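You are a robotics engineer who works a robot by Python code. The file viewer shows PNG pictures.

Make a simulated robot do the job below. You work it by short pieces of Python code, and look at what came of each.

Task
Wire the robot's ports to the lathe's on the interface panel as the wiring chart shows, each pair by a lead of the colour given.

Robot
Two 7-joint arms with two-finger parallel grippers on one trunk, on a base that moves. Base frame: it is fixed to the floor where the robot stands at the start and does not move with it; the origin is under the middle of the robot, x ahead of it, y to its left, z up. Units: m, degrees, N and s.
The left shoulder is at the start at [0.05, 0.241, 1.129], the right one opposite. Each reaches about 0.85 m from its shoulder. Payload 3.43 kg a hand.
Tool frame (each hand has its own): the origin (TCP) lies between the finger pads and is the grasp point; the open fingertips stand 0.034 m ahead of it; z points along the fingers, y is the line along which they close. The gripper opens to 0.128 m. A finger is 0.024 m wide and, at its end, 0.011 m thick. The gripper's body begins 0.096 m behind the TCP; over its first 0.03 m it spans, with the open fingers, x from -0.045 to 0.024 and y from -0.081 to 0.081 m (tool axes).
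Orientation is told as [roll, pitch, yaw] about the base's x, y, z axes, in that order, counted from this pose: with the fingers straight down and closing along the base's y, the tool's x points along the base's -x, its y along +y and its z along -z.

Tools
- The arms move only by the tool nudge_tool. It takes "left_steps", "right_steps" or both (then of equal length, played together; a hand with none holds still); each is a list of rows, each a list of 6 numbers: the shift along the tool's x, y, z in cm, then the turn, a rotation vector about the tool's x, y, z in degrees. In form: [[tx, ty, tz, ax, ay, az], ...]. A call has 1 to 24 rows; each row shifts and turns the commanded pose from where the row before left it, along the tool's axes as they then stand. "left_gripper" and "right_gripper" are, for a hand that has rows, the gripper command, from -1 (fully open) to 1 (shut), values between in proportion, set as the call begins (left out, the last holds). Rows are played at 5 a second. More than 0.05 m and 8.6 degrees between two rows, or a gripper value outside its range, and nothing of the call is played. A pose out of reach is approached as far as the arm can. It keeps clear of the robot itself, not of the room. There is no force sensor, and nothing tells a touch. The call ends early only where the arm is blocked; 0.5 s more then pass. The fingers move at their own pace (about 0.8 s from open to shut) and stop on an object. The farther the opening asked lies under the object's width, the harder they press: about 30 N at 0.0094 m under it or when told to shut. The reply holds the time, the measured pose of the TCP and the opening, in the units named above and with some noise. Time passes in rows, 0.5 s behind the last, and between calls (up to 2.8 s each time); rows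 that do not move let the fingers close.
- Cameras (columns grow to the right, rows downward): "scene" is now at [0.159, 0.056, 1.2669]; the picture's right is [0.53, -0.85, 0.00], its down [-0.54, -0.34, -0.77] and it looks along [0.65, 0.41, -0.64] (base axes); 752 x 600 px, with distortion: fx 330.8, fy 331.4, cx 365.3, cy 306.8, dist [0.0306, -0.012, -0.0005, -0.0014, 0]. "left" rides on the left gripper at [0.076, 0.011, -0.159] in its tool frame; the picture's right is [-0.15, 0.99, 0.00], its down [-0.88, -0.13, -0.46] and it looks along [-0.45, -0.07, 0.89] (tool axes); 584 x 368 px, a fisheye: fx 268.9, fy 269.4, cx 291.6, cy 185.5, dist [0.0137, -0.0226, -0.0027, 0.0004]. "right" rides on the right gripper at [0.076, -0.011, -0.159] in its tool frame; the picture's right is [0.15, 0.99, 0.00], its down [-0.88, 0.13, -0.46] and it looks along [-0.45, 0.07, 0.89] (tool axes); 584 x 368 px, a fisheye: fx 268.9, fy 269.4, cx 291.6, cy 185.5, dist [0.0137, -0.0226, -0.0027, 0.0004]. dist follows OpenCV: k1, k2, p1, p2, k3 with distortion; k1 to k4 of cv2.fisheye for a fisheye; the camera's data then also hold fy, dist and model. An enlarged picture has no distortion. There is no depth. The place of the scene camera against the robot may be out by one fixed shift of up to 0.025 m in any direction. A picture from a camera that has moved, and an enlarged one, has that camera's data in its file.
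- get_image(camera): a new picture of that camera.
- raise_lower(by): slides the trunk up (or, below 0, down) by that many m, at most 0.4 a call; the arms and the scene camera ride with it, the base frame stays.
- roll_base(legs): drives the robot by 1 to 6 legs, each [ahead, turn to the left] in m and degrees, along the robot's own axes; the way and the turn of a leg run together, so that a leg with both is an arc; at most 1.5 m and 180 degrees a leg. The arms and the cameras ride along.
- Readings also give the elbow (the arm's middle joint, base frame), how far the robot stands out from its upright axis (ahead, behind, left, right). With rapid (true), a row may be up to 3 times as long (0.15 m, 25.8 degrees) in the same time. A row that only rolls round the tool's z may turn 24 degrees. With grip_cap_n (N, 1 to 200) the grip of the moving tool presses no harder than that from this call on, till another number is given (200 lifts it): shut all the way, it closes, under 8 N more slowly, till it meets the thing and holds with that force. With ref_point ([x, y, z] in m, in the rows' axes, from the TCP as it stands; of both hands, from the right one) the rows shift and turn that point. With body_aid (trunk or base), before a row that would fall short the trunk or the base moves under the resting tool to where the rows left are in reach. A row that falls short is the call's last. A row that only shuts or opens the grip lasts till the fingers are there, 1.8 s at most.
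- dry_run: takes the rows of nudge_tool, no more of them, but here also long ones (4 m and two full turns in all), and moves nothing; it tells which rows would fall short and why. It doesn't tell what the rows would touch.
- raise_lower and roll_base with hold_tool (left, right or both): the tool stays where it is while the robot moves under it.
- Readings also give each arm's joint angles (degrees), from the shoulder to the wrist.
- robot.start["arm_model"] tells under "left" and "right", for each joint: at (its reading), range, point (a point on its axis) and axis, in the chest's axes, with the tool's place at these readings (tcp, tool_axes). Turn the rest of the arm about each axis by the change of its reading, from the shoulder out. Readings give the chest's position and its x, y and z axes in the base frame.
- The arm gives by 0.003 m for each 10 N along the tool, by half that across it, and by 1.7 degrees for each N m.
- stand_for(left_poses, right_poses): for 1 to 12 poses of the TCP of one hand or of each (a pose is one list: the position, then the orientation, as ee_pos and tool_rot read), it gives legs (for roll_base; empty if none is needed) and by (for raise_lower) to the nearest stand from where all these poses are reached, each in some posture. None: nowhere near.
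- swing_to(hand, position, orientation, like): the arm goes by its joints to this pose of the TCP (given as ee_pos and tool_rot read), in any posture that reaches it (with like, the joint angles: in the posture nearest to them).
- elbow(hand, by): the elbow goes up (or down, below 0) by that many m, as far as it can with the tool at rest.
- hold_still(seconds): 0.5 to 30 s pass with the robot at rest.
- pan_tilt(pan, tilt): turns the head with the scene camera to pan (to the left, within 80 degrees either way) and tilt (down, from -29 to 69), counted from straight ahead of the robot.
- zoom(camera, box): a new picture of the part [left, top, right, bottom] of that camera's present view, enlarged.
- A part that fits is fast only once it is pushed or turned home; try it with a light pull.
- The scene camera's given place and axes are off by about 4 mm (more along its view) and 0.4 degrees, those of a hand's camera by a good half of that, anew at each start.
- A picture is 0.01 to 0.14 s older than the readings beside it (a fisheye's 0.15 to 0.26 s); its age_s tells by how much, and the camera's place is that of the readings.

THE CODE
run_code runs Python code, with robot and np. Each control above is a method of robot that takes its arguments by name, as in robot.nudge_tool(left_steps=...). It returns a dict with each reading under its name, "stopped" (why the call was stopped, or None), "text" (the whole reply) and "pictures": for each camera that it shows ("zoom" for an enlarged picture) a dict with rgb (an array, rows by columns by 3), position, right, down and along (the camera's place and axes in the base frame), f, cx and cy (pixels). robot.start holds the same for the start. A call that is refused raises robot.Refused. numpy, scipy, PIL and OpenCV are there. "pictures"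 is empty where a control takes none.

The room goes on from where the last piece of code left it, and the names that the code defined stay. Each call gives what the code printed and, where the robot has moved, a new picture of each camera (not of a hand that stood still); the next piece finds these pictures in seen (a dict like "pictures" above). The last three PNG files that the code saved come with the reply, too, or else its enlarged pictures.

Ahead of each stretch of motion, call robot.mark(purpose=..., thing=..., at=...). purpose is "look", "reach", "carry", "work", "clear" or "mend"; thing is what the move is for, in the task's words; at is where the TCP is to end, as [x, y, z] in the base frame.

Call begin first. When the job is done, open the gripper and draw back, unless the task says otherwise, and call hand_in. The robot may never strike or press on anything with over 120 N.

Request:
begin()

```text
The code runs in /workdir/runs/start0.
clock: 0.0
left_ee_pos: [0.2968, 0.3258, 1.1496]
left_tool_rot: [0.0, 0.0, 0.1]
left_opening: 0.1278
left_joint angles: [3.6, 124.5, 29.9, 114.1, -44.1, 101.1, -142.8]
left_elbow: [0.0572, 0.4914, 1.3109]
right_ee_pos: [0.3709, 0.0352, 1.1029]
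right_tool_rot: [-0.1, 0.0, 0.0]
right_opening: 0.128
right_joint angles: [114.4, 5.7, -79.5, 86.3, -65.9, 103.5, -94.3]
right_elbow: [0.3311, -0.2554, 1.2589]
trunk travel left (down, up): [-0.3, 0.101]
robot x, y, heading: [-0.0007, -0.0003, -0.3]
stands out: [0.416, 0.28, 0.566, 0.31]
chest position: [0.0008, 0.0, 1.1289]
chest axes: [[1.0, 0.0, 0.0], [0.0, 1.0, 0.0], [0.0, 0.0, 1.0]]
head pan, tilt: [32.2, 40.0]
at 0 s; pictures: scene, right, left
```

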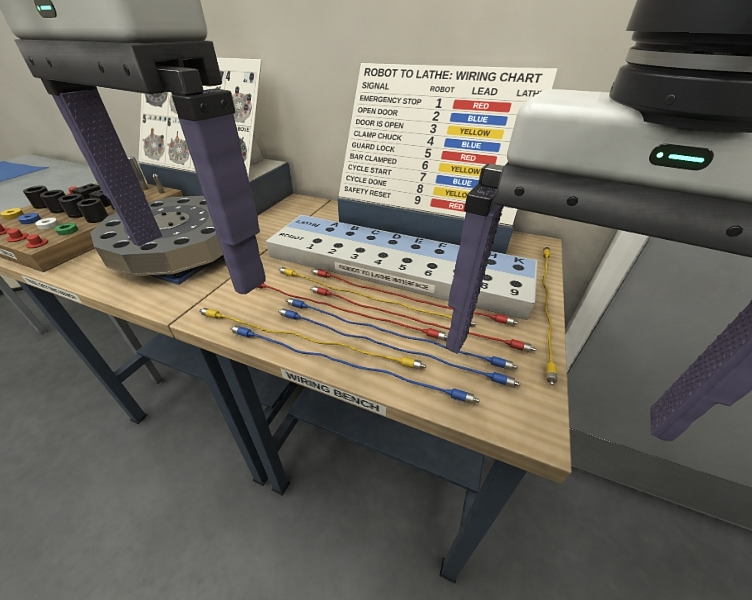

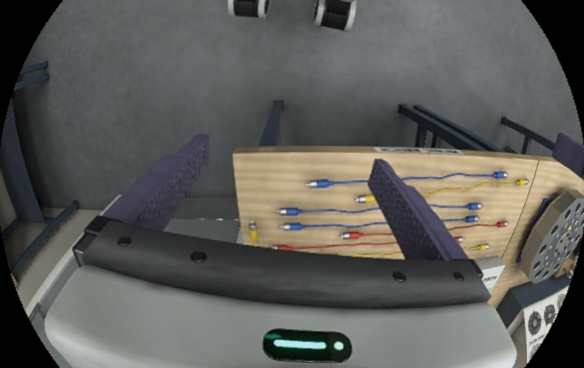

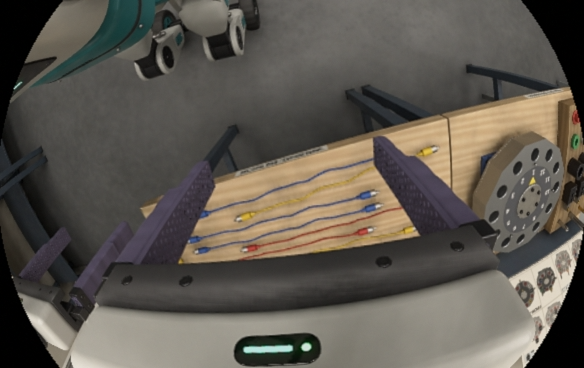

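```python
import json
from PIL import Image
print(robot.start.keys())
for k,v in robot.start.items():
    if k not in('pictures','text'): print(k,v)
for c,p in robot.start['pictures'].items():
    print(c,{k:(v if k!='rgb' else v.shape) for k,v in p.items()})
z=robot.zoom(camera='scene',box=[330,50,570,240])
Image.fromarray(z['pictures']['zoom']['rgb']).save('a.png')
z=robot.zoom(camera='scene',box=[250,190,570,350])
Image.fromarray(z['pictures']['zoom']['rgb']).save('b.png')
z=robot.zoom(camera='scene',box=[180,230,580,430])
Image.fromarray(z['pictures']['zoom']['rgb']).save('c.png')
print({k:(v if k!='rgb' else v.shape) for k,v in z['pictures']['zoom'].items()})
```

```text
dict_keys(['stopped', 'text', 'clock', 'left_ee_pos', 'left_tool_rot', 'left_opening', 'left_joint angles', 'left_elbow', 'right_ee_pos', 'right_tool_rot', 'right_opening', 'right_joint angles', 'right_elbow', 'trunk travel left (down, up)', 'robot x, y, heading', 'stands out', 'chest position', 'chest axes', 'head pan, tilt', 'pictures', 'arm_model'])
stopped None
clock 0.0
left_ee_pos [0.2968, 0.3258, 1.1496]
left_tool_rot [0.0, 0.0, 0.1]
left_opening 0.1278
left_joint angles [3.6, 124.5, 29.9, 114.1, -44.1, 101.1, -142.8]
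left_elbow [0.0572, 0.4914, 1.3109]
right_ee_pos [0.3709, 0.0352, 1.1029]
right_tool_rot [-0.1, 0.0, 0.0]
right_opening 0.128
right_joint angles [114.4, 5.7, -79.5, 86.3, -65.9, 103.5, -94.3]
right_elbow [0.3311, -0.2554, 1.2589]
trunk travel left (down, up) [-0.3, 0.101]
robot x, y, heading [-0.0007, -0.0003, -0.3]
stands out [0.416, 0.28, 0.566, 0.31]
chest position [0.0008, 0.0, 1.1289]
chest axes [[1.0, 0.0, 0.0], [0.0, 1.0, 0.0], [0.0, 0.0, 1.0]]
head pan, tilt [32.2, 40.0]
arm_model {'left': {'at': [3.56, 124.45, 29.88, 114.09, -44.09, 101.12, -142.75], 'range': [[-66.0, 170.0], [-23.0, 147.0], [-147.0, 147.0], [2.0, 144.0], [-164.0, 164.0], [-115.0, 115.0], [-172.0, 172.0]], 'point': [[0.05, 0.1767, 0.0], [0.05, 0.2411, 0.0], [0.0467, 0.3178, 0.0525], [0.0559, 0.4911, 0.1843], [0.1371, 0.4469, 0.2169], [0.2965, 0.3257, 0.2563], [0.2965, 0.3257, 0.2013]], 'axis': [[0.0, -1.0, 0.0], [0.9981, 0.0, 0.062], [0.0351, -0.8246, -0.5647], [0.5415, 0.4906, -0.6827], [-0.7811, 0.5939, -0.1928], [0.6052, 0.796, 0.0], [0.0, 0.0, 1.0]], 'slides': [False, False, False, False, False, False, False], 'tcp': [0.2965, 0.3257, 0.0203], 'tool_axes': [[-1.0, 0.0, 0.0], [0.0, 1.0, 0.0], [0.0, 0.0, -1.0]]}, 'right': {'at': [114.41, 5.74, -79.45, 86.31, -65.91, 103.48, -94.27], 'range': [[-66.0, 170.0], [-23.0, 147.0], [-147.0, 147.0], [2.0, 144.0], [-164.0, 164.0], [-115.0, 115.0], [-172.0, 172.0]], 'point': [[0.05, -0.1768, 0.0], [0.05, -0.2412, 0.0], [0.1343, -0.2505, 0.0382], [0.3312, -0.2526, 0.1316], [0.3561, -0.1628, 0.162], [0.3709, 0.035, 0.2096], [0.3709, 0.0351, 0.1546]], 'axis': [[0.0, -1.0, 0.0], [0.4132, 0.0, -0.9106], [0.9061, -0.1001, 0.4112], [-0.4229, -0.1821, 0.8877], [0.0722, 0.9697, 0.2334], [-0.9972, 0.0742, 0.0], [0.0001, 0.0002, -1.0]], 'slides': [False, False, False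, False, False, False, False], 'tcp': [0.3709, 0.0351, -0.0264], 'tool_axes': [[-1.0, -0.0002, -0.0001], [-0.0002, 1.0, 0.0002], [0.0001, 0.0002, -1.0]]}}
scene {'position': array([0.159 , 0.056 , 1.2669]), 'right': array([ 0.5323, -0.8465,  0.    ]), 'down': array([-0.5442, -0.3422, -0.766 ]), 'along': array([ 0.6485,  0.4078, -0.6428]), 'f': 330.8, 'cx': 365.3, 'cy': 306.8, 'fy': 331.4, 'dist': array([ 0.0306, -0.012 , -0.0005, -0.0014,  0.    ]), 'model': 'radial', 'age_s': 0.046, 'rgb': (600, 752, 3)}
right {'position': array([0.2938, 0.0236, 1.2603]), 'right': array([-0.1475,  0.9891,  0.0032]), 'down': array([0.8803, 0.1298, 0.4564]), 'along': array([ 0.451 ,  0.0701, -0.8898]), 'f': 268.9, 'cx': 291.6, 'cy': 185.5, 'fy': 269.4, 'dist': array([ 0.0137, -0.0226, -0.0027,  0.0004]), 'model': 'fisheye', 'age_s': 0.17, 'rgb': (368, 584, 3)}
left {'position': array([0.2201, 0.3391, 1.307 ]), 'right': array([1.463e-01, 9.892e-01, 4.000e-04]), 'down': array([ 0.8797, -0.1303,  0.4572]), 'along': array([ 0.4524, -0.0665, -0.8893]), 'f': 268.9, 'cx': 291.6, 'cy': 185.5, 'fy': 269.4, 'dist': array([ 0.0137, -0.0226, -0.0027,  0.0004]), 'model': 'fisheye', 'age_s': 0.196, 'rgb': (368, 584, 3)}
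{'position': array([0.159 , 0.056 , 1.2669]), 'right': array([ 0.5323, -0.8465,  0.    ]), 'down': array([-0.5442, -0.3422, -0.766 ]), 'along': array([ 0.6485,  0.4078, -0.6428]), 'f': 627.7, 'cx': 347.8, 'cy': 255.8, 'age_s': 0.046, 'rgb': (599, 752, 3)}
at 0 s; pictures: a.png, b.png, c.png
```

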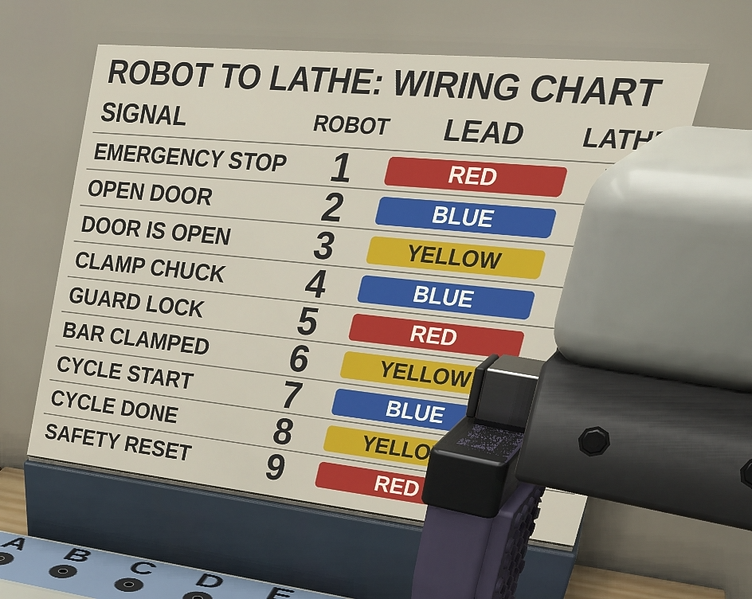

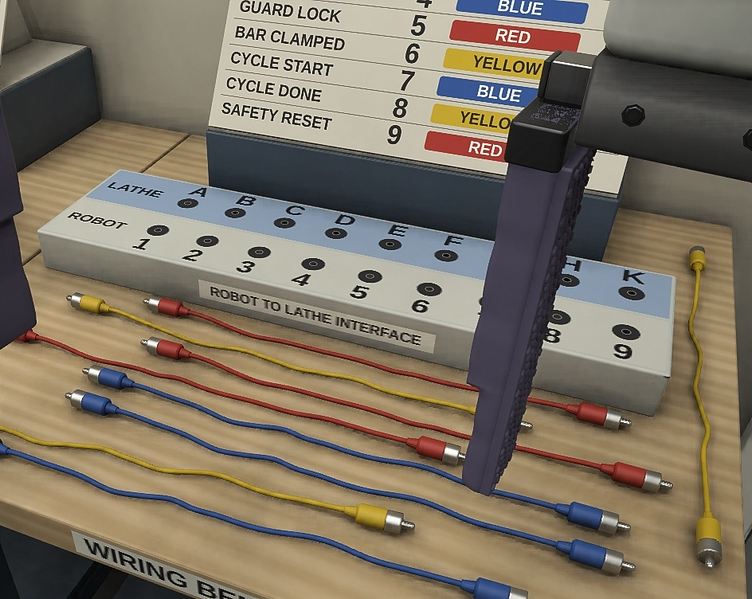

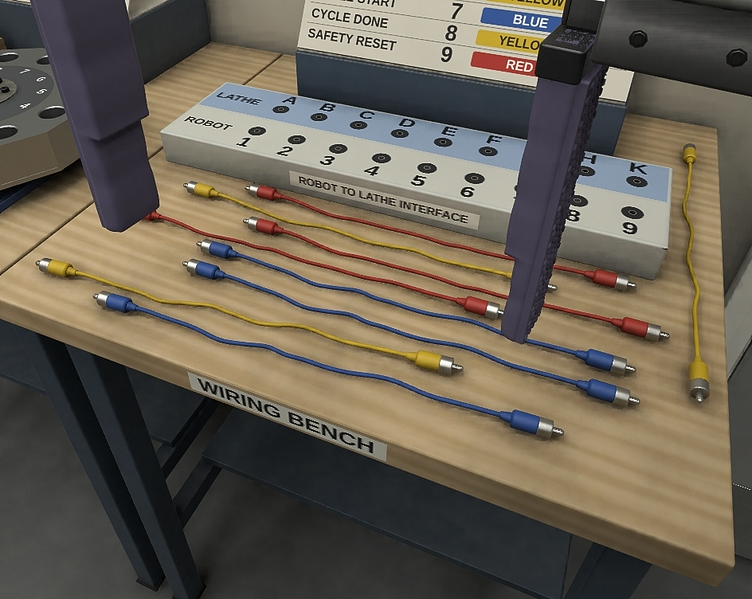

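```python
import cv2
from scipy.spatial.transform import Rotation as Rot
def camR(p): 
    M=np.array([p['right'],p['down'],p['along']],float).T
    u,s,vt=np.linalg.svd(M); return u@vt
def Kmat(p): return np.array([[p['f'],0,p['cx']],[0,p.get('fy',p['f']),p['cy']],[0,0,1.]])
def ray(p,uv):
    pt=np.array(uv,float).reshape(1,1,2)
    m=p.get('model')
    if m=='fisheye': n=cv2.fisheye.undistortPoints(pt,Kmat(p),np.array(p['dist'],float).reshape(4,1))[0,0]
    elif m=='radial': n=cv2.undistortPoints(pt,Kmat(p),np.array(p['dist'],float))[0,0]
    else: n=np.array([(uv[0]-p['cx'])/p['f'],(uv[1]-p['cy'])/p.get('fy',p['f'])])
    d=camR(p)@np.array([n[0],n[1],1.]); return np.array(p['position'],float),d/np.linalg.norm(d)
def proj(p,X):
    X=np.atleast_2d(np.array(X,float)); Y=(X-p['position'])@camR(p)
    m=p.get('model')
    if m=='fisheye': uv=cv2.fisheye.projectPoints(Y.reshape(-1,1,3),np.zeros(3),np.zeros(3),Kmat(p),np.array(p['dist'],float).reshape(4,1))[0][:,0]
    elif m=='radial': uv=cv2.projectPoints(Y,np.zeros(3),np.zeros(3),Kmat(p),np.array(p['dist'],float))[0][:,0]
    else: uv=np.c_[p['cx']+p['f']*Y[:,0]/Y[:,2],p['cy']+p.get('fy',p['f'])*Y[:,1]/Y[:,2]]
    return uv
def onz(p,uv,z):
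    o,d=ray(p,uv); return o+d*(z-o[2])/d[2]
def tri(obs):
    A=np.zeros((3,3));b=np.zeros(3);rs=[]
    for p,uv in obs:
        o,d=ray(p,uv); P=np.eye(3)-np.outer(d,d); A+=P;b+=P@o; rs.append((o,P))
    X=np.linalg.solve(A,b); return X,[float(np.linalg.norm(P@(X-o))) for o,P in rs]
def zm(cam,box,name=None):
    z=robot.zoom(camera=cam,box=[float(b) for b in box])['pictures']['zoom']
    if name: Image.fromarray(z['rgb']).save(name)
    return z
np.set_printoptions(precision=4,suppress=True)
S0=robot.start['pictures']
zr=zm('right',[220,130,560,280],'a.png')
zl=zm('left',[130,100,470,280],'b.png')
zc=zm('scene',[180,230,580,430],'c.png')
for z in (zr,zl): print({k:(v if k!='rgb' else v.shape) for k,v in z.items()})
```

```text
{'position': array([0.2938, 0.0236, 1.2603]), 'right': array([-0.1475,  0.9891,  0.0032]), 'down': array([0.8803, 0.1298, 0.4564]), 'along': array([ 0.451 ,  0.0701, -0.8898]), 'f': 286.4, 'cx': 81.3, 'cy': 252.1, 'age_s': 0.17, 'rgb': (584, 584, 3)}
{'position': array([0.2201, 0.3391, 1.307 ]), 'right': array([0.1463, 0.9892, 0.0004]), 'down': array([ 0.8797, -0.1303,  0.4572]), 'along': array([ 0.4524, -0.0665, -0.8893]), 'f': 378.1, 'cx': 272.1, 'cy': 283.2, 'age_s': 0.196, 'rgb': (584, 584, 3)}
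at 0 s; pictures: a.png, b.png, c.png
```

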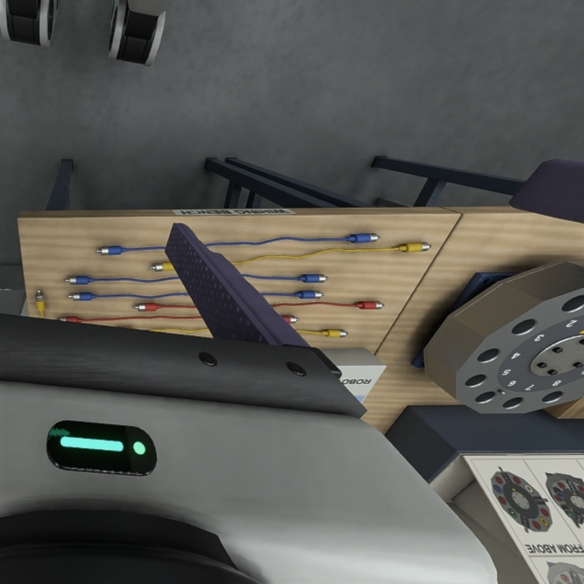

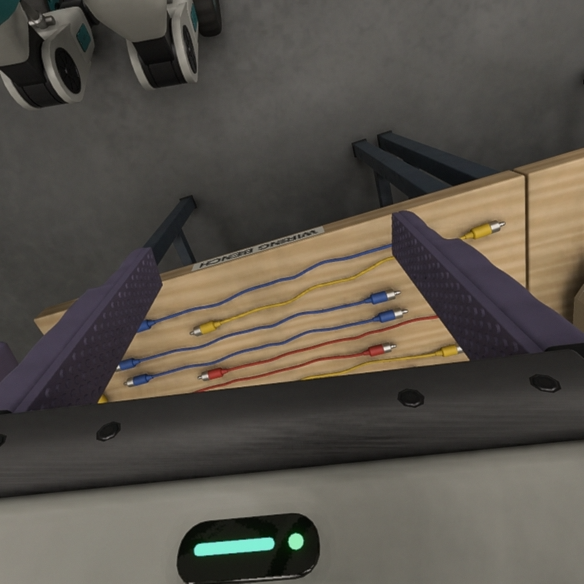

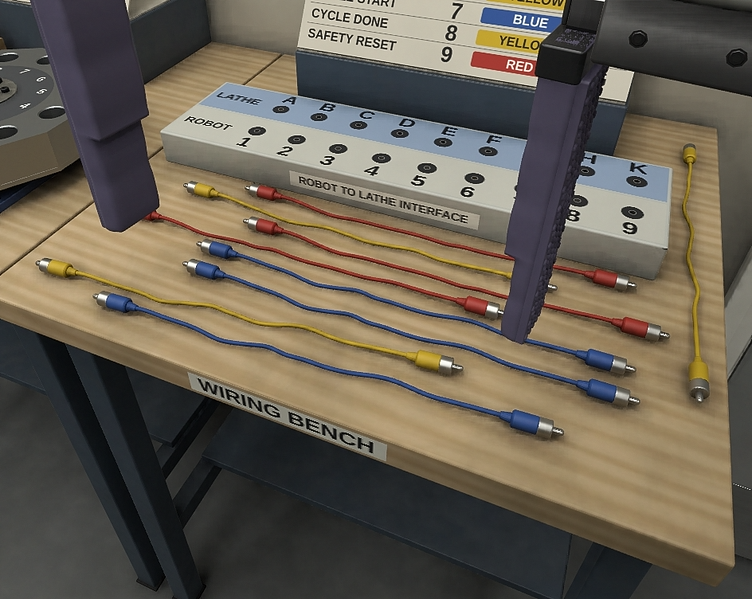

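```python
obs={
'Y2 left':[(zr,(410,247)),(zl,(482,231)),(zc,(57,268))],
'B1 left':[(zr,(360,238)),(zc,(117,302))],
'B3 left':[(zr,(311,278)),(zl,(379,297)),(zc,(204,269))],
'B4 left':[(zr,(308,294)),(zl,(387,316)),(zc,(218,249))],
'R6 left':[(zl,(376,350)),(zc,(265,227))],
'Y2 right':[(zl,(208,328)),(zc,(428,361))],
'R5 right':[(zr,(151,307)),(zl,(215,374)),(zc,(477,306))],
'B4 right':[(zr,(85,296)),(zl,(142,379)),(zc,(600,361))],
'B3 right':[(zr,(84,279)),(zc,(600,391))],
'B1 right':[(zr,(115,250)),(zc,(525,422))],
}
for k,o in obs.items(): print(k,tri(o))
print(tri([(zr,(19,217)),(zl,(35,319)),(zc,(735,565))]))
for z in (0.85,0.87,0.9):
  print(z)
  for k,uv in dict(p1=(257,131),p9=(632,212),A=(280,109),K=(637,181),c1=(160,132),c2=(668,247),c3=(671,168),c4=(222,83)).items(): print(k,onz(zc,uv,z))
```

```text
Y2 left (array([0.4199, 0.5851, 0.8367]), [0.005145323579510995, 0.0034542514250649344, 0.006766261454383449])
B1 left (array([0.4104, 0.4796, 0.8484]), [0.00616387642372751, 0.0061638764237273045])
B3 left (array([0.4973, 0.4494, 0.8412]), [0.005484645914859308, 0.0030492637652065214, 0.007122651040601281])
B4 left (array([0.5294, 0.4595, 0.8422]), [0.006113502976706598, 0.003675489798030787, 0.008090713982151308])
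R6 left (array([0.6051, 0.4488, 0.8219]), [0.003146836576480651, 0.0031468365764805665])
Y2 right (array([0.5246, 0.1956, 0.8219]), [0.0038176350769359743, 0.003817635076936239])
R5 right (array([0.5989, 0.1909, 0.8404]), [0.008015949078185581, 0.004136692717308691, 0.010080896630198559])
B4 right (array([0.5987, 0.0698, 0.8325]), [0.0073830739343308345, 0.0037769246620393574, 0.008811989793227462])
B3 right (array([0.5442, 0.06  , 0.8549]), [0.008089224838639202, 0.008089224838639228])
B1 right (array([0.4859, 0.1015, 0.8507]), [0.007691989619882639, 0.00769198961988259])
(array([ 0.4677, -0.0579,  0.8262]), [0.007670245147936543, 0.004214902268315224, 0.00870295638788072])
0.85
p1 [0.7367 0.5645 0.85  ]
p9 [0.8151 0.0902 0.85  ]
A [0.8048 0.5768 0.85  ]
K [0.8836 0.1002 0.85  ]
c1 [0.6647 0.6737 0.85  ]
c2 [0.7708 0.0433 0.85  ]
c3 [0.9362 0.0714 0.85  ]
c4 [0.8265 0.7043 0.85  ]
0.87
p1 [0.7089 0.5401 0.87  ]
p9 [0.7836 0.0886 0.87  ]
A [0.7738 0.5518 0.87  ]
K [0.8488 0.0981 0.87  ]
c1 [0.6405 0.644  0.87  ]
c2 [0.7415 0.0439 0.87  ]
c3 [0.899  0.0706 0.87  ]
c4 [0.7945 0.6732 0.87  ]
0.9
p1 [0.6674 0.5035 0.9   ]
p9 [0.7364 0.0861 0.9   ]
A [0.7273 0.5144 0.9   ]
K [0.7967 0.0949 0.9   ]
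c1 [0.6041 0.5996 0.9   ]
c2 [0.6975 0.0448 0.9   ]
c3 [0.843  0.0695 0.9   ]
c4 [0.7465 0.6265 0.9   ]
at 0 s; pictures: none, as the robot has not moved
```

```python
from scipy.optimize import least_squares
for k,o in obs.items():
    oo=[x for x in o if x[0] is not zc]
    if len(oo)==2: print(k,tri(oo))
print(tri([(zr,(19,217)),(zl,(35,319))]))
def sh(p,d):
    q=dict(p);q['position']=p['position']+d;return q
def res(x):
    r=[]
    zs=sh(zc,x[:3])
    for k,o in obs.items():
        P=[onz(zs if p is zc else p,uv,x[3]) for p,uv in o]
        m=np.mean(P,0)
        for q in P: r+=list((q-m)[:2])
    return np.array(r)
s=least_squares(res,[0,0,0,.83]);print(s.x,np.abs(s.fun).max(),s.fun.std())
zs=sh(zc,s.x[:3])
for k,o in obs.items(): print(k,onz(zs,o[-1][1],s.x[3]))
for z in (0.86,0.87,0.88):
  print(z)
  for k,uv in dict(p1=(257,131),p9=(632,212),A=(280,109),K=(637,181),c1=(160,132),c2=(668,247),c3=(671,168),c4=(222,83)).items(): print(k,onz(zs,uv,z))
print(onz(zs,(660,277),s.x[3]-.008),onz(zs,(165,158),s.x[3]-.008))
```

```text
Y2 left (array([0.418 , 0.5805, 0.847 ]), [0.0011724728504823405, 0.001172472850482526])
B3 left (array([0.4943, 0.4479, 0.8506]), [0.0007477208570643762, 0.0007477208570643314])
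B4 left (array([0.5254, 0.458 , 0.8524]), [0.001209102182504074, 0.0012091021825042041])
R5 right (array([0.5927, 0.195 , 0.8522]), [0.0013165386740842063, 0.0013165386740840918])
B4 right (array([0.5923, 0.0761, 0.8439]), [0.001506042892816269, 0.0015060428928160854])
(array([ 0.4635, -0.0479,  0.8383]), [0.0022541029144756363, 0.00225410291447552])
[0.0079 0.0147 0.003  0.8491] 0.0021962161805615388 0.0010813994000435229
Y2 left [0.4173 0.5783 0.8491]
B1 left [0.4153 0.4883 0.8491]
B3 left [0.4959 0.4504 0.8491]
B4 left [0.5279 0.4597 0.8491]
R6 left [0.5847 0.4413 0.8491]
Y2 right [0.5081 0.2029 0.8491]
R5 right [0.594  0.1939 0.8491]
B4 right [0.5877 0.0763 0.8491]
B3 right [0.5551 0.0675 0.8491]
B1 right [0.4927 0.1096 0.8491]
0.86
p1 [0.7349 0.5706 0.86  ]
p9 [0.8119 0.1043 0.86  ]
A [0.8018 0.5828 0.86  ]
K [0.8793 0.1142 0.86  ]
c1 [0.6642 0.678  0.86  ]
c2 [0.7685 0.0582 0.86  ]
c3 [0.9311 0.0858 0.86  ]
c4 [0.8232 0.7081 0.86  ]
0.87
p1 [0.721  0.5584 0.87  ]
p9 [0.7962 0.1035 0.87  ]
A [0.7864 0.5703 0.87  ]
K [0.8619 0.1131 0.87  ]
c1 [0.652  0.6632 0.87  ]
c2 [0.7538 0.0585 0.87  ]
c3 [0.9124 0.0855 0.87  ]
c4 [0.8072 0.6925 0.87  ]
0.88
p1 [0.7071 0.5462 0.88  ]
p9 [0.7805 0.1027 0.88  ]
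A [0.7709 0.5578 0.88  ]
K [0.8445 0.1121 0.88  ]
c1 [0.6399 0.6484 0.88  ]
c2 [0.7391 0.0588 0.88  ]
c3 [0.8938 0.0851 0.88  ]
c4 [0.7912 0.677  0.88  ]
[0.7408 0.0548 0.8411] [0.6406 0.6504 0.8411]
at 0 s; pictures: none, as the robot has not moved
```

```python
z1=zm('scene',[440,345,540,425],'a.png')
z2=zm('scene',[480,240,580,320],'b.png')
z3=zm('right',[270,160,350,240],'c.png')
for z in (z1,z2,z3): print({k:(v if k!='rgb' else v.shape) for k,v in z.items()})
```

```text
{'position': array([0.159 , 0.056 , 1.2669]), 'right': array([ 0.5323, -0.8465,  0.    ]), 'down': array([-0.5442, -0.3422, -0.766 ]), 'along': array([ 0.6485,  0.4078, -0.6428]), 'f': 2490.4, 'cx': -558.6, 'cy': -286.0, 'age_s': 0.046, 'rgb': (599, 752, 3)}
{'position': array([0.159 , 0.056 , 1.2669]), 'right': array([ 0.5323, -0.8465,  0.    ]), 'down': array([-0.5442, -0.3422, -0.766 ]), 'along': array([ 0.6485,  0.4078, -0.6428]), 'f': 2490.4, 'cx': -856.2, 'cy': 499.9, 'age_s': 0.046, 'rgb': (599, 752, 3)}
{'position': array([0.2938, 0.0236, 1.2603]), 'right': array([-0.1475,  0.9891,  0.0032]), 'down': array([0.8803, 0.1298, 0.4564]), 'along': array([ 0.451 ,  0.0701, -0.8898]), 'f': 1915.1, 'cx': 156.2, 'cy': 184.9, 'age_s': 0.17, 'rgb': (584, 584, 3)}
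at 0 s; pictures: a.png, b.png, c.png
```

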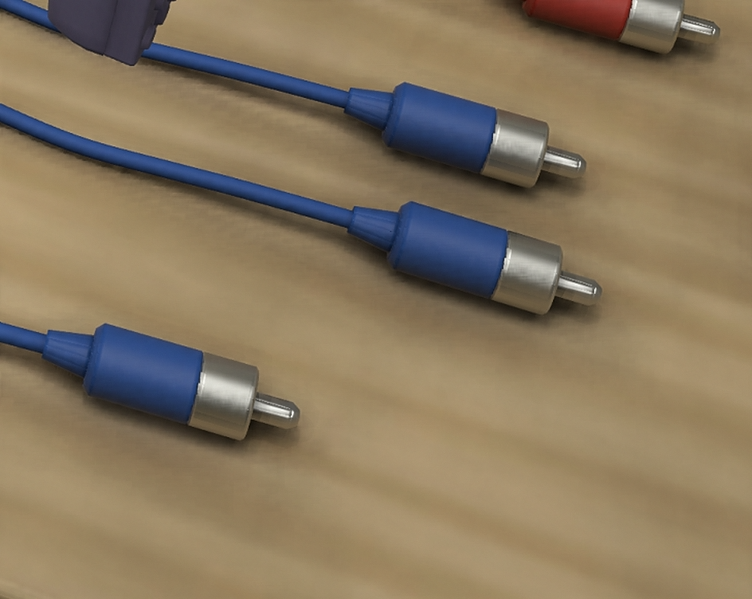

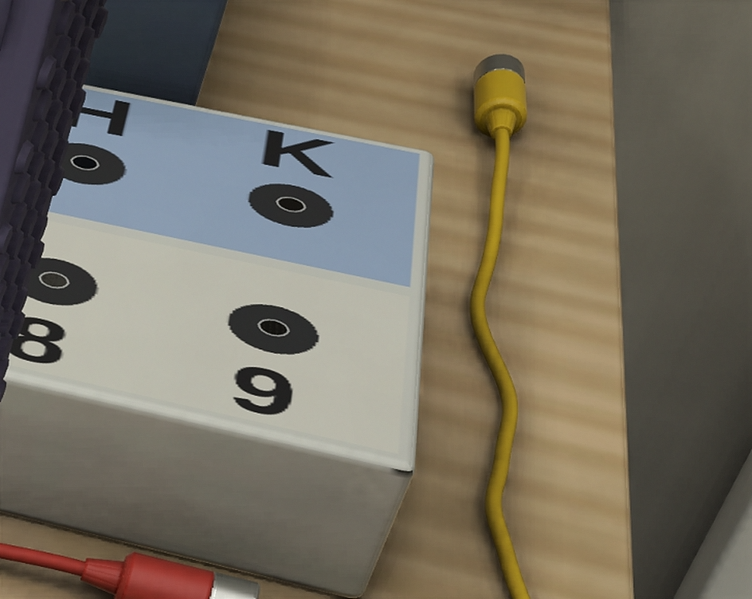

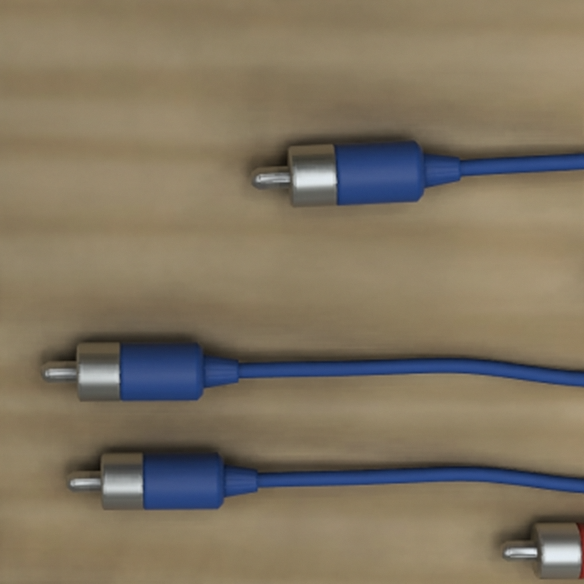

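```python
AM=robot.start['arm_model']
def rod(a,t):
    K=np.array([[0,-a[2],a[1]],[a[2],0,-a[0]],[-a[1],a[0],0]]); return np.eye(3)+np.sin(t)*K+(1-np.cos(t))*K@K
_A={h:(np.array(AM[h]['at']),np.array(AM[h]['point']),np.array([np.array(a)/np.linalg.norm(a) for a in AM[h]['axis']]),np.array(AM[h]['tcp']),np.array(AM[h]['tool_axes']).T,np.array(AM[h]['range'])) for h in('left','right')}
def fk(h,q,full=False):
    at,P,Ax,tcp,TA,rg=_A[h]
    R=np.eye(3);t=np.zeros(3);pts=[];axs=[]
    for i in range(7):
        pts.append(R@P[i]+t);axs.append(R@Ax[i])
        Ri=rod(Ax[i],np.radians(q[i]-at[i])); ti=P[i]-Ri@P[i]
        t=R@ti+t;R=R@Ri
    if full: return R@tcp+t,R@TA,np.array(pts),np.array(axs)
    return R@tcp+t,R@TA
def ik(h,p,Rt,q0,it=60,mg=2):
    rg=_A[h][5];q=np.array(q0,float)
    for k in range(it):
        x,R,pts,axs=fk(h,q,True)
        e=np.r_[p-x,0.25*Rot.from_matrix(Rt@R.T).as_rotvec()]
        if np.linalg.norm(e)<2e-4: return q,True
        J=np.vstack([np.cross(axs,x-pts).T,0.25*axs.T])
        w=np.ones(7)
        for _ in range(3):
            Jw=J*w
            dq=np.degrees(w*(Jw.T@np.linalg.solve(Jw@Jw.T+1e-4*np.eye(6),e)))
            bad=((q<=rg[:,0]+mg+1e-6)&(dq<0))|((q>=rg[:,1]-mg-1e-6)&(dq>0))
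            if not bad.any(): break
            w[bad]=0
        m=np.abs(dq).max()
        if m>20: dq*=20/m
        q=np.clip(q+dq,rg[:,0]+mg,rg[:,1]-mg)
    return q,False
def margin(h,q):
    rg=_A[h][5]; return np.minimum(q-rg[:,0],rg[:,1]-q).min()
rng=np.random.default_rng(0)
def iks(h,p,Rt,n=25):
    rg=_A[h][5];out=[]
    for i in range(n):
        q,ok=ik(h,p,Rt,rng.uniform(rg[:,0],rg[:,1]))
        if ok: out.append(q)
    return out
UP=np.array([0,0,1.])
def Rpick(t,a):   # t: tip direction (horizontal); camera on top
    a=np.radians(a);t=np.array(t,float);t/=np.linalg.norm(t)
    z=np.sin(a)*t-np.cos(a)*UP; x=np.cos(a)*t+np.sin(a)*UP
    return np.array([x,np.cross(z,x),z]).T
def Rins(az,a):   # az: heading of the fingers (deg), plug tip down
    a=np.radians(a);hh=np.array([np.cos(np.radians(az)),np.sin(np.radians(az)),0])
    z=np.cos(a)*hh-np.sin(a)*UP; x=-np.sin(a)*hh-np.cos(a)*UP
    return np.array([x,np.cross(z,x),z]).T
th=np.radians(9.4);U=np.array([np.cos(th),np.sin(th),0]);V=np.array([-np.sin(th),np.cos(th),0])
pl={'Rn':[(267,192),(610,278)],'Y7':[(204,190),(535,283)],'R6':[(265,227),(638,326)],'R5':[(145,213),(477,306)],'B4':[(218,249),(600,361)],'B3':[(204,269),(600,391)],'Y2':[(57,268),(428,361)],'B1':[(117,302),(525,422)],'Ys':[(689,155),(697,373)]}
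for k,v in pl.items():
    print(k,[(round(float(onz(zs,uv,.849)@U),3),round(float(onz(zs,uv,.849)@V),3)) for uv in v])
for k,uv in dict(p1=(257,131),p9=(632,212),A=(280,109),K=(637,181),c1=(160,132),c2=(668,247),c3=(671,168),c4=(222,83)).items():
    X=onz(zs,uv,.88);print(k,round(X@U,3),round(X@V,3))
for uv in [(297,88),(612,152),(210,42),(716,128)]:
    X=onz(zs,uv,.842);print(uv,round(X@U,3),round(X@V,3))
# quick IK survey, chest frame, robot at u=0.15,v=0.2
def survey(h,uvz,Rt,ub=.15,vb=.2,cz=1.129):
    p=np.array(uvz)-[ub,vb,cz]-0.028*Rt[:,2]
    s=iks(h,p,Rt)
    if not s: return None
    s.sort(key=lambda q:-margin(h,q))
    return [(np.round(q).astype(int).tolist(),np.round(fk(h,q,True)[2][3],2).tolist()) for q in s[:3]]
import time;t0=time.time()
for cz in (1.129,1.22):
  print('cz',cz)
  for u,v in [(0.7,0.33),(0.5,0.5)]:
    print('L pick',u,v,survey('left',(u,v,.849),Rpick([0,1,0],45),cz=cz))
  for u,v in [(0.7,-0.03),(0.5,0.03)]:
    print('R pick',u,v,survey('right',(u,v,.849),Rpick([0,-1,0],45),cz=cz))
  for az in (0,-45,-90):
    print('L ins',az,survey('left',(.85,.3,.905),Rins(az,45),cz=cz))
print(time.time()-t0)
```

```text
Rn [(0.71, 0.371), (0.708, -0.019)]
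Y7 [(0.685, 0.442), (0.672, 0.049)]
R6 [(0.649, 0.34), (0.649, -0.049)]
R5 [(0.619, 0.478), (0.618, 0.094)]
B4 [(0.596, 0.367), (0.592, -0.021)]
B3 [(0.563, 0.363), (0.559, -0.024)]
Y2 [(0.506, 0.502), (0.534, 0.117)]
B1 [(0.49, 0.414), (0.504, 0.028)]
Ys [(0.996, -0.091), (0.611, -0.098)]
p1 0.787 0.423
p9 0.787 -0.026
A 0.852 0.424
K 0.852 -0.027
c1 0.737 0.535
c2 0.739 -0.063
c3 0.896 -0.062
c4 0.891 0.539
(297, 88) 0.99 0.47
(612, 152) 0.978 0.001
(210, 42) 1.099 0.696
(716, 128) 1.103 -0.128
cz 1.129
L pick 0.7 0.33 [([89, -14, -116, 38, 81, -108, -41], [0.35, 0.15, -0.01]), ([87, -13, -111, 38, 75, -110, -42], [0.35, 0.15, -0.02]), ([86, -13, -108, 38, -107, 111, 138], [0.35, 0.16, -0.03])]
L pick 0.5 0.5 [([100, 30, -120, 120, 84, -109, -1], [0.32, 0.38, 0.04])]
R pick 0.7 -0.03 [([103, -2, -137, 61, 100, -93, -37], [0.36, -0.22, 0.05]), ([88, 8, -105, 61, 68, -111, -39], [0.36, -0.26, -0.02]), ([87, 8, -104, 61, 67, -112, -39], [0.36, -0.26, -0.02])]
R pick 0.5 0.03 [([108, 0, -125, 104, 105, -97, 3], [0.35, -0.22, 0.09]), ([97, 6, -114, 104, 96, -110, 6], [0.36, -0.26, 0.03]), ([95, 7, -112, 104, 94, -112, 6], [0.36, -0.26, 0.02])]
L ins 0 [([101, 21, -113, 82, 56, -55, 79], [0.34, 0.33, 0.05]), ([59, 14, -49, 82, 20, -82, 45], [0.32, 0.3, -0.14]), ([57, 12, -46, 82, 17, -83, 42], [0.31, 0.29, -0.15])]
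L ins -45 [([104, 29, -123, 71, -53, 27, 158], [0.32, 0.38, 0.06]), ([113, 22, -142, 71, -16, 20, 135], [0.33, 0.35, 0.1]), ([114, 21, -145, 71, -10, 20, 130], [0.33, 0.34, 0.1])]
L ins -90 None
cz 1.22
L pick 0.7 0.33 None
L pick 0.5 0.5 [([0, -20, -11, 112, -69, -109, -106], [0.07, 0.13, -0.29]), ([0, -20, -11, 112, 110, 108, 74], [0.07, 0.13, -0.29]), ([79, 31, -113, 112, 66, -112, -3], [0.32, 0.39, -0.06])]
R pick 0.7 -0.03 [([85, 0, -126, 51, 81, -95, -36], [0.36, -0.22, -0.04]), ([80, 3, -113, 51, -111, 101, 142], [0.35, -0.24, -0.06]), ([79, 3, -110, 51, -115, 102, 142], [0.35, -0.24, -0.07])]
R pick 0.5 0.03 [([80, 7, -113, 96, 80, -112, 5], [0.35, -0.26, -0.06])]
L ins 0 [([67, 21, -77, 77, 28, -65, 64], [0.32, 0.33, -0.11]), ([55, 16, -58, 77, 18, -70, 52], [0.3, 0.31, -0.17]), ([40, 1, -28, 77, -2, -73, 29], [0.26, 0.24, -0.23])]
L ins -45 [([75, 31, -87, 66, 92, -36, -17], [0.32, 0.39, -0.07]), ([60, 27, -58, 66, 72, -50, -20], [0.3, 0.37, -0.13]), ([57, 26, -53, 66, 69, -52, -21], [0.3, 0.36, -0.14])]
L ins -90 None
9.403204202651978
at 0 s; pictures: none, as the robot has not moved
```

```python
def sub1(a,p,q):
    pp=p-a*(a@p);qq=q-a*(a@q); return np.arctan2(a@np.cross(pp,qq),pp@qq)
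def dec3(a1,a2,a3,R):
    p=a3;q=R@a3;c12=a1@a2
    al=(c12*(a2@p)-a1@q)/(c12**2-1);be=(c12*(a1@q)-a2@p)/(c12**2-1);cr=np.cross(a1,a2)
    g2=(1-al*al-be*be-2*al*be*c12)/(cr@cr)
    g=np.sqrt(max(g2,0));out=[]
    for s_ in(1,-1):
        z=al*a1+be*a2+s_*g*cr
        t2=sub1(a2,p,z);t1=sub1(a1,z,q)
        R3=(rod(a1,t1)@rod(a2,t2)).T@R
        t3=sub1(a3,a2,R3@a2);out.append(np.degrees([t1,t2,t3]))
    return out
def wrap(x): return (x+180)%360-180
def aik(h,p,Rt,psis=range(-60,181,10)):
    # psi: 0 elbow down, 90 elbow out, 180 elbow up
    at,P,Ax,tcp,TA,rg=_A[h];S=P[1];E=P[3];W0=P[5]
    Rr=Rt@TA.T;W=p+Rr@(W0-tcp);D=np.linalg.norm(W-S)
    js=np.linspace(2,144,72);ds=[np.linalg.norm(rod(Ax[3],np.radians(j-at[3]))@(W0-E)+E-S) for j in js] if h not in _dc else _dc[h]
    _dc[h]=ds
    i0=int(np.argmax(ds))
    if D>ds[i0] or D<ds[-1]: return []
    j4=np.interp(-D,-np.array(ds[i0:]),js[i0:]);R4=rod(Ax[3],np.radians(j4-at[3]));W1=R4@(W0-E)+E
    n1=(W1-S)/np.linalg.norm(W1-S);e1=(E-S)-n1*(n1@(E-S));e1/=np.linalg.norm(e1)
    n=(W-S)/D;dn=-UP+n*n[2];dn/=np.linalg.norm(dn);ou=np.cross(n,dn)*(1 if h=='left' else -1)
    out=[]
    for ps in psis:
        e=np.cos(np.radians(ps))*dn+np.sin(np.radians(ps))*ou
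        Rs=np.array([n,e,np.cross(n,e)]).T@np.array([n1,e1,np.cross(n1,e1)])
        for s3 in dec3(Ax[0],Ax[1],Ax[2],Rs):
            for w3 in dec3(Ax[4],Ax[5],Ax[6],(Rs@R4).T@Rr):
                q=wrap(np.r_[s3+at[:3],j4,w3+at[4:]]);m=margin(h,q)
                if m>0: out.append((m,ps,q,S+Rs@(E-S)))
    return out
_dc={}
def best(h,uvz,Rt,ub,vb,cz):
    s=aik(h,np.array(uvz)-[ub,vb,cz]-0.028*Rt[:,2],Rt,range(-60,221,10))
    return max(s,key=lambda x:x[0]) if s else None
b=best('left',(.7,.33,.849),Rpick([0,1,0],45),.15,.2,1.129);print(b,fk('left',b[2]))
LP=[(.71,.371),(.649,.34),(.49,.414),(.506,.502)];RP=[(.708,-.019),(.672,.049),(.618,.094),(.534,.117),(.504,.028)]
for a in(45,40):
 for ub in(.12,.18,.24):
  for cz in(1.05,1.13,1.22):
    r=[best('left',(u,v,.849),Rpick([0,1,0],a),ub,.2,cz) for u,v in LP]+[best('right',(u,v,.849),Rpick([0,-1,0],a),ub,.2,cz) for u,v in RP]
    print(a,ub,cz,[(int(x[0]),x[1]) if x else None for x in r])
```

```text
(np.float64(8.453033314692618), 120, array([  90.5735,  -14.547 , -121.0913,   38.3181,   86.5426, -106.2986,
        -40.9565]), array([ 0.3459,  0.1467, -0.0074])) (array([ 0.55  ,  0.1102, -0.2604]), array([[-0.    ,  1.    ,  0.    ],
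       [ 0.7071, -0.    ,  0.7071],
       [ 0.7071,  0.    , -0.7071]]))
45 0.12 1.05 [(8, 130), (10, 140), (16, 140), (15, 130), (11, 130), (10, 140), (7, 140), (7, 140), (18, 140)]
45 0.12 1.13 [(8, 110), (11, 130), (17, 130), (13, 120), (16, 130), (10, 130), (7, 130), (7, 130), (18, 130)]
45 0.12 1.22 [None, (10, 110), (18, 120), (16, 120), (13, 80), (8, 90), (7, 110), (8, 110), (17, 120)]
45 0.18 1.05 [(13, 140), (14, 140), (19, 140), (15, 130), (11, 140), (13, 140), (10, 140), (8, 130), (21, 140)]
45 0.18 1.13 [(14, 130), (14, 130), (17, 130), (14, 120), (16, 130), (14, 130), (11, 130), (9, 120), (20, 130)]
45 0.18 1.22 [(15, 120), (15, 120), (16, 120), (13, 120), (18, 120), (15, 120), (10, 120), (9, 110), (18, 120)]
45 0.24 1.05 [(15, 140), (16, 140), (13, 130), (4, 120), (12, 140), (16, 140), (11, 140), (10, 130), (19, 140)]
45 0.24 1.13 [(15, 130), (16, 130), (16, 120), (8, 120), (16, 130), (15, 130), (11, 130), (9, 120), (17, 130)]
45 0.24 1.22 [(16, 120), (16, 120), (15, 110), (12, 110), (17, 120), (15, 120), (11, 120), (9, 110), (16, 120)]
40 0.12 1.05 [(11, 130), (13, 140), (17, 130), (14, 130), (14, 130), (13, 140), (10, 140), (11, 130), (18, 140)]
40 0.12 1.13 [(13, 120), (14, 130), (17, 130), (17, 120), (17, 130), (14, 130), (11, 130), (11, 120), (19, 130)]
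40 0.12 1.22 [None, (15, 110), (18, 120), (16, 120), (19, 110), (13, 100), (12, 110), (12, 110), (20, 120)]
40 0.18 1.05 [(13, 140), (16, 140), (19, 130), (14, 130), (15, 130), (15, 140), (13, 140), (13, 130), (21, 140)]
40 0.18 1.13 [(18, 130), (18, 130), (18, 120), (16, 120), (17, 130), (18, 130), (14, 130), (13, 120), (20, 130)]
40 0.18 1.22 [(19, 120), (18, 120), (16, 120), (14, 110), (22, 120), (19, 120), (14, 120), (13, 110), (18, 120)]
40 0.24 1.05 [(15, 140), (19, 140), (11, 120), (3, 110), (16, 130), (17, 140), (15, 140), (14, 130), (19, 130)]
40 0.24 1.13 [(18, 130), (20, 130), (13, 120), (5, 110), (16, 130), (19, 130), (15, 130), (13, 120), (21, 130)]
40 0.24 1.22 [(20, 120), (20, 120), (18, 110), (14, 110), (21, 120), (20, 120), (15, 120), (12, 110), (18, 110)]
at 0 s; pictures: none, as the robot has not moved
```

```python
def uv_(X): return np.round([X@U,X@V,X[2]],3)
Ssc=sh(S0['scene'],s.x[:3]) if hasattr(s,'x') else None
print('legs',[uv_(onz(Ssc,p,0)) for p in [(447,578),(281,491),(260,483)]])
print('legs R cam',[uv_(onz(S0['right'],p,0)) for p in [(279,101),(402,106)]])
print('wheels',[uv_(onz(S0['right'],p,0.05)) for p in [(248,17),(335,30)]],[uv_(onz(S0['left'],p,0.05)) for p in [(155,80),(225,60)]])
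for z in (0.2,0.3,0.4): print('shelf',z,[uv_(onz(Ssc,p,z)) for p in [(290,413),(475,490)]])
zl2=zm('left',[20,0,280,130],'a.png')
zm('scene',[230,380,560,590],'b.png')
for ub,cz in((.17,1.16),(.17,1.2),(.2,1.2)):
  print(ub,cz)
  for az in (0,-20,-45,-70):
    r=[best('left',(u,v,.905),Rins(az,45),ub,.2,cz) for u in(.787,.852) for v in(.424,.2,.03)]
    print(' L',az,[(int(x[0]),x[1]) if x else None for x in r])
  for h,u,t in(('right',.996,[1,0,0]),('right',.611,[-1,0,0]),('left',.611,[-1,0,0])):
    print(' side',h,u,[ (lambda x:(int(x[0]),x[1]) if x else None)(best(h,(u,-.095,.849),Rpick(t,a),ub,.2,cz)) for a in(45,35,25)])
```

```text
legs [array([ 0.501, -0.088,  0.   ]), array([0.513, 0.51 , 0.   ]), array([0.507, 0.595, 0.   ])]
legs R cam [array([ 0.497, -0.083,  0.   ]), array([0.509, 0.522, 0.   ])]
wheels [array([ 0.101, -0.205,  0.05 ]), array([0.167, 0.168, 0.05 ])] [array([ 0.123, -0.363,  0.05 ]), array([0.18 , 0.008, 0.05 ])]
shelf 0.2 [array([0.694, 0.556, 0.2  ]), array([ 0.689, -0.102,  0.2  ])]
shelf 0.3 [array([0.646, 0.508, 0.3  ]), array([ 0.641, -0.088,  0.3  ])]
shelf 0.4 [array([0.598, 0.46 , 0.4  ]), array([ 0.593, -0.075,  0.4  ])]
0.17 1.16
 L 0 [(34, 60), (35, 90), (2, 80), (51, 80), (31, 90), None]
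 L -20 [(38, 40), (46, 90), (15, 80), (55, 70), (40, 90), (8, 80)]
 L -45 [(52, 60), (52, 80), (25, 90), (65, 80), (46, 90), (16, 90)]
 L -70 [(54, 90), (51, 90), (25, 90), (33, 50), (39, 90), None]
 side right 0.996 [(22, 50), None, None]
 side right 0.611 [(5, 220), (15, 120), (21, 110)]
 side left 0.611 [None, None, None]
0.17 1.2
 L 0 [(37, 50), (35, 80), (1, 80), (53, 80), (30, 80), None]
 L -20 [(40, 40), (45, 80), (14, 80), (57, 60), (40, 90), (7, 80)]
 L -45 [(54, 60), (53, 90), (24, 80), (66, 80), (45, 90), (15, 80)]
 L -70 [(56, 90), (50, 90), (23, 80), (27, 20), (37, 90), None]
 side right 0.996 [None, None, None]
 side right 0.611 [(5, 140), (17, 120), (25, 110)]
 side left 0.611 [None, None, None]
0.2 1.2
 L 0 [(30, 30), (35, 90), (3, 80), (45, 70), (33, 80), None]
 L -20 [(33, 30), (42, 70), (16, 80), (49, 50), (42, 80), (11, 80)]
 L -45 [(47, 50), (46, 50), (26, 80), (64, 80), (49, 90), (20, 80)]
 L -70 [(58, 90), (54, 90), (28, 80), (47, 80), (44, 90), (15, 90)]
 side right 0.996 [(38, 80), None, None]
 side right 0.611 [(12, 130), (21, 120), (27, 110)]
 side left 0.611 [None, None, None]
at 0 s; pictures: a.png, b.png
```

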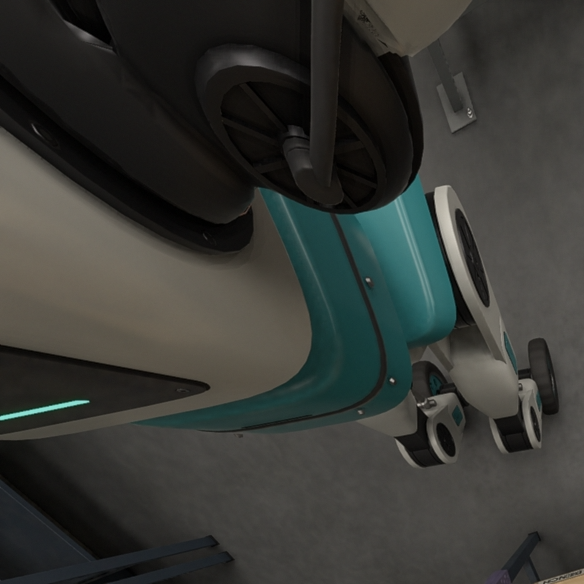

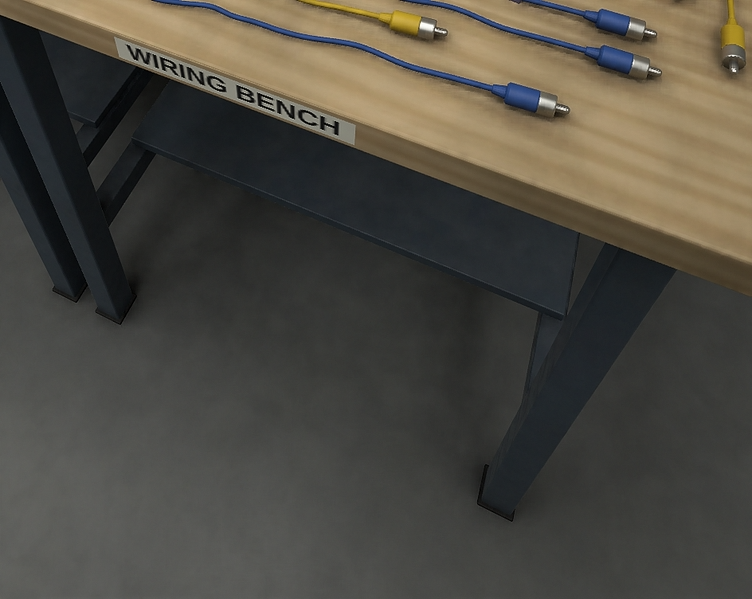

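```python
goal=0.2*U+0.2*V
def sim(legs,x=-0.0007,y=-0.0003,h=np.radians(-0.3)):
    for d,t in legs:
        t=np.radians(t);c=d*np.sinc(t/2/np.pi);x+=c*np.cos(h+t/2);y+=c*np.sin(h+t/2);h+=t
    return np.array([x,y,np.degrees(h)])
mk=lambda p:[[0.04,p[0]],[p[1],0],[0.04,9.7-p[0]]]
sol=least_squares(lambda p:sim(mk(p))[:2]-goal[:2],[58,.2]).x
legs=[[round(float(a),3),round(float(b),1)] for a,b in mk(sol)];print(legs,sim(legs),goal)
def show(r):
    print({k:v for k,v in r.items() if k not in('text','pictures')})
robot.mark(purpose='reach',thing='leads and interface panel',at=[0.525,0.325,1.17])
r=robot.roll_base(legs=legs);show(r)
if not r['stopped']:
    r=robot.raise_lower(by=0.07)
    r=robot.pan_tilt(pan=0,tilt=45);show(r)
```

```text
[[0.04, 62.1], [0.214, 0.0], [0.04, -52.4]] [0.1645 0.2302 9.4   ] [0.1646 0.23   0.    ]
{'stopped': None, 'clock': 7.1, 'left_ee_pos': [0.3835, 0.6131, 1.15], 'left_tool_rot': [0.0, 0.0, 11.3], 'left_opening': 0.1278, 'left_joint angles': [3.6, 124.3, 29.8, 114.2, -44.2, 101.2, -142.7], 'left_elbow': [0.117, 0.7302, 1.3139], 'right_ee_pos': [0.5148, 0.3428, 1.102], 'right_tool_rot': [0.0, 0.0, 11.4], 'right_opening': 0.128, 'right_joint angles': [114.4, 5.7, -79.4, 86.3, -65.9, 103.5, -94.3], 'right_elbow': [0.5353, 0.0525, 1.2608], 'trunk travel left (down, up)': [-0.3, 0.101], 'robot x, y, heading': [0.1607, 0.2353, 11.4], 'stands out': [0.416, 0.28, 0.566, 0.31], 'chest position': [0.1583, 0.2346, 1.1288], 'chest axes': [[0.9805, 0.1967, 0.0001], [-0.1967, 0.9805, 0.0], [-0.0001, 0.0, 1.0]], 'head pan, tilt': [32.2, 40.0]}
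{'stopped': None, 'clock': 9.9, 'left_ee_pos': [0.3851, 0.6131, 1.2191], 'left_tool_rot': [0.0, 0.0, 11.3], 'left_opening': 0.1278, 'left_joint angles': [3.7, 124.4, 29.9, 114.1, -44.1, 101.2, -142.8], 'left_elbow': [0.1162, 0.7285, 1.3804], 'right_ee_pos': [0.5151, 0.3425, 1.1723], 'right_tool_rot': [0.0, 0.0, 11.3], 'right_opening': 0.128, 'right_joint angles': [114.6, 5.7, -79.5, 86.2, -65.7, 103.5, -94.3], 'right_elbow': [0.5294, 0.0527, 1.3289], 'trunk travel left (down, up)': [-0.37, 0.031], 'robot x, y, heading': [0.1607, 0.2354, 11.4], 'stands out': [0.416, 0.28, 0.566, 0.31], 'chest position': [0.1581, 0.2358, 1.198], 'chest axes': [[0.9805, 0.1965, 0.0], [-0.1965, 0.9805, 0.0], [0.0, 0.0, 1.0]], 'head pan, tilt': [0.0, 45.0]}
at 10 s; pictures: scene, right, left
```

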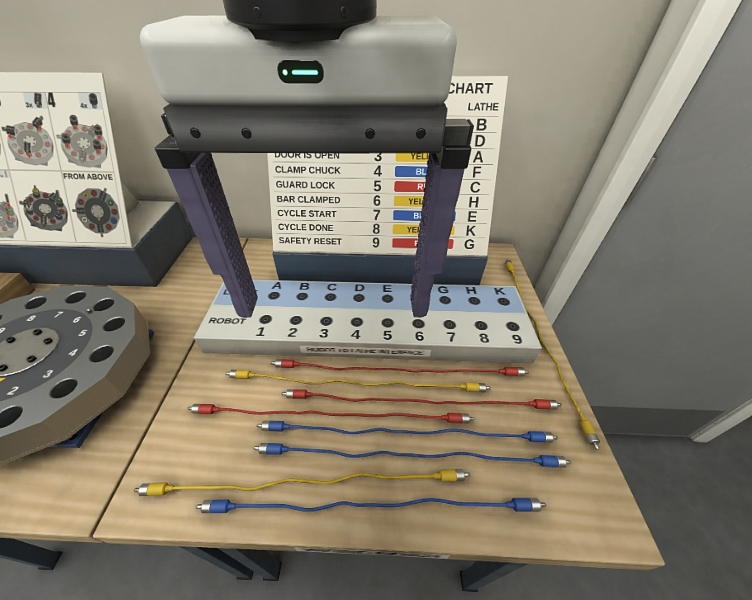

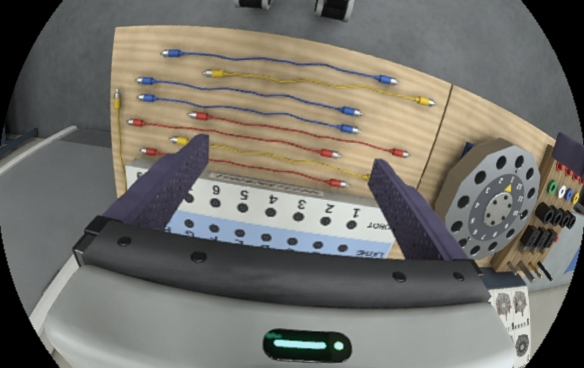

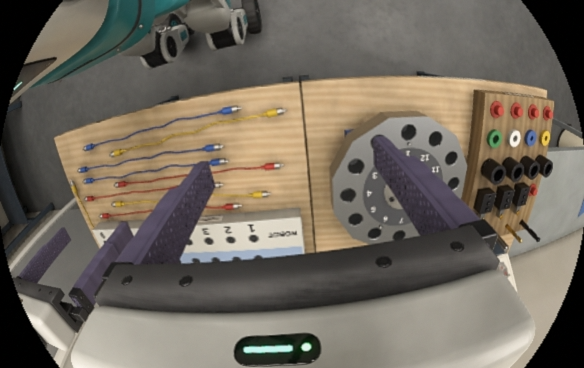

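```python
zm('scene',[340,70,520,260],'a.png')
zm('scene',[230,260,550,360],'b.png')
zm('right',[130,110,390,260],'c.png')
for i in range(4):
    r=robot.get_image(camera='scene');p=r['pictures']['scene']
    print([k for k in r.keys()],p['position'],p['along'],r.get('right_ee_pos'),r.get('clock'))
for i in range(4):
    r=robot.get_image(camera='right');p=r['pictures']['right']
    print(p['position'],p['along'],p['right'])
print(r['text'])
```

```text
['stopped', 'text', 'taken', 'pictures'] [0.3247 0.269  1.3268] [ 0.6929  0.1387 -0.7076] None None
['stopped', 'text', 'taken', 'pictures'] [0.3247 0.269  1.3268] [ 0.6929  0.1387 -0.7076] None None
['stopped', 'text', 'taken', 'pictures'] [0.3247 0.269  1.3268] [ 0.6929  0.1387 -0.7076] None None
['stopped', 'text', 'taken', 'pictures'] [0.3247 0.269  1.3268] [ 0.6929  0.1387 -0.7076] None None
[0.442  0.3159 1.3315] [ 0.4292  0.155  -0.8898] [-0.3375  0.9413  0.0012]
[0.442  0.3159 1.3315] [ 0.4292  0.155  -0.8898] [-0.3375  0.9413  0.0012]
[0.442  0.3159 1.3315] [ 0.4292  0.155  -0.8898] [-0.3375  0.9413  0.0012]
[0.442  0.3159 1.3315] [ 0.4292  0.155  -0.8898] [-0.3375  0.9413  0.0012]
taken
at 10 s; pictures: a.png, b.png, c.png
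```

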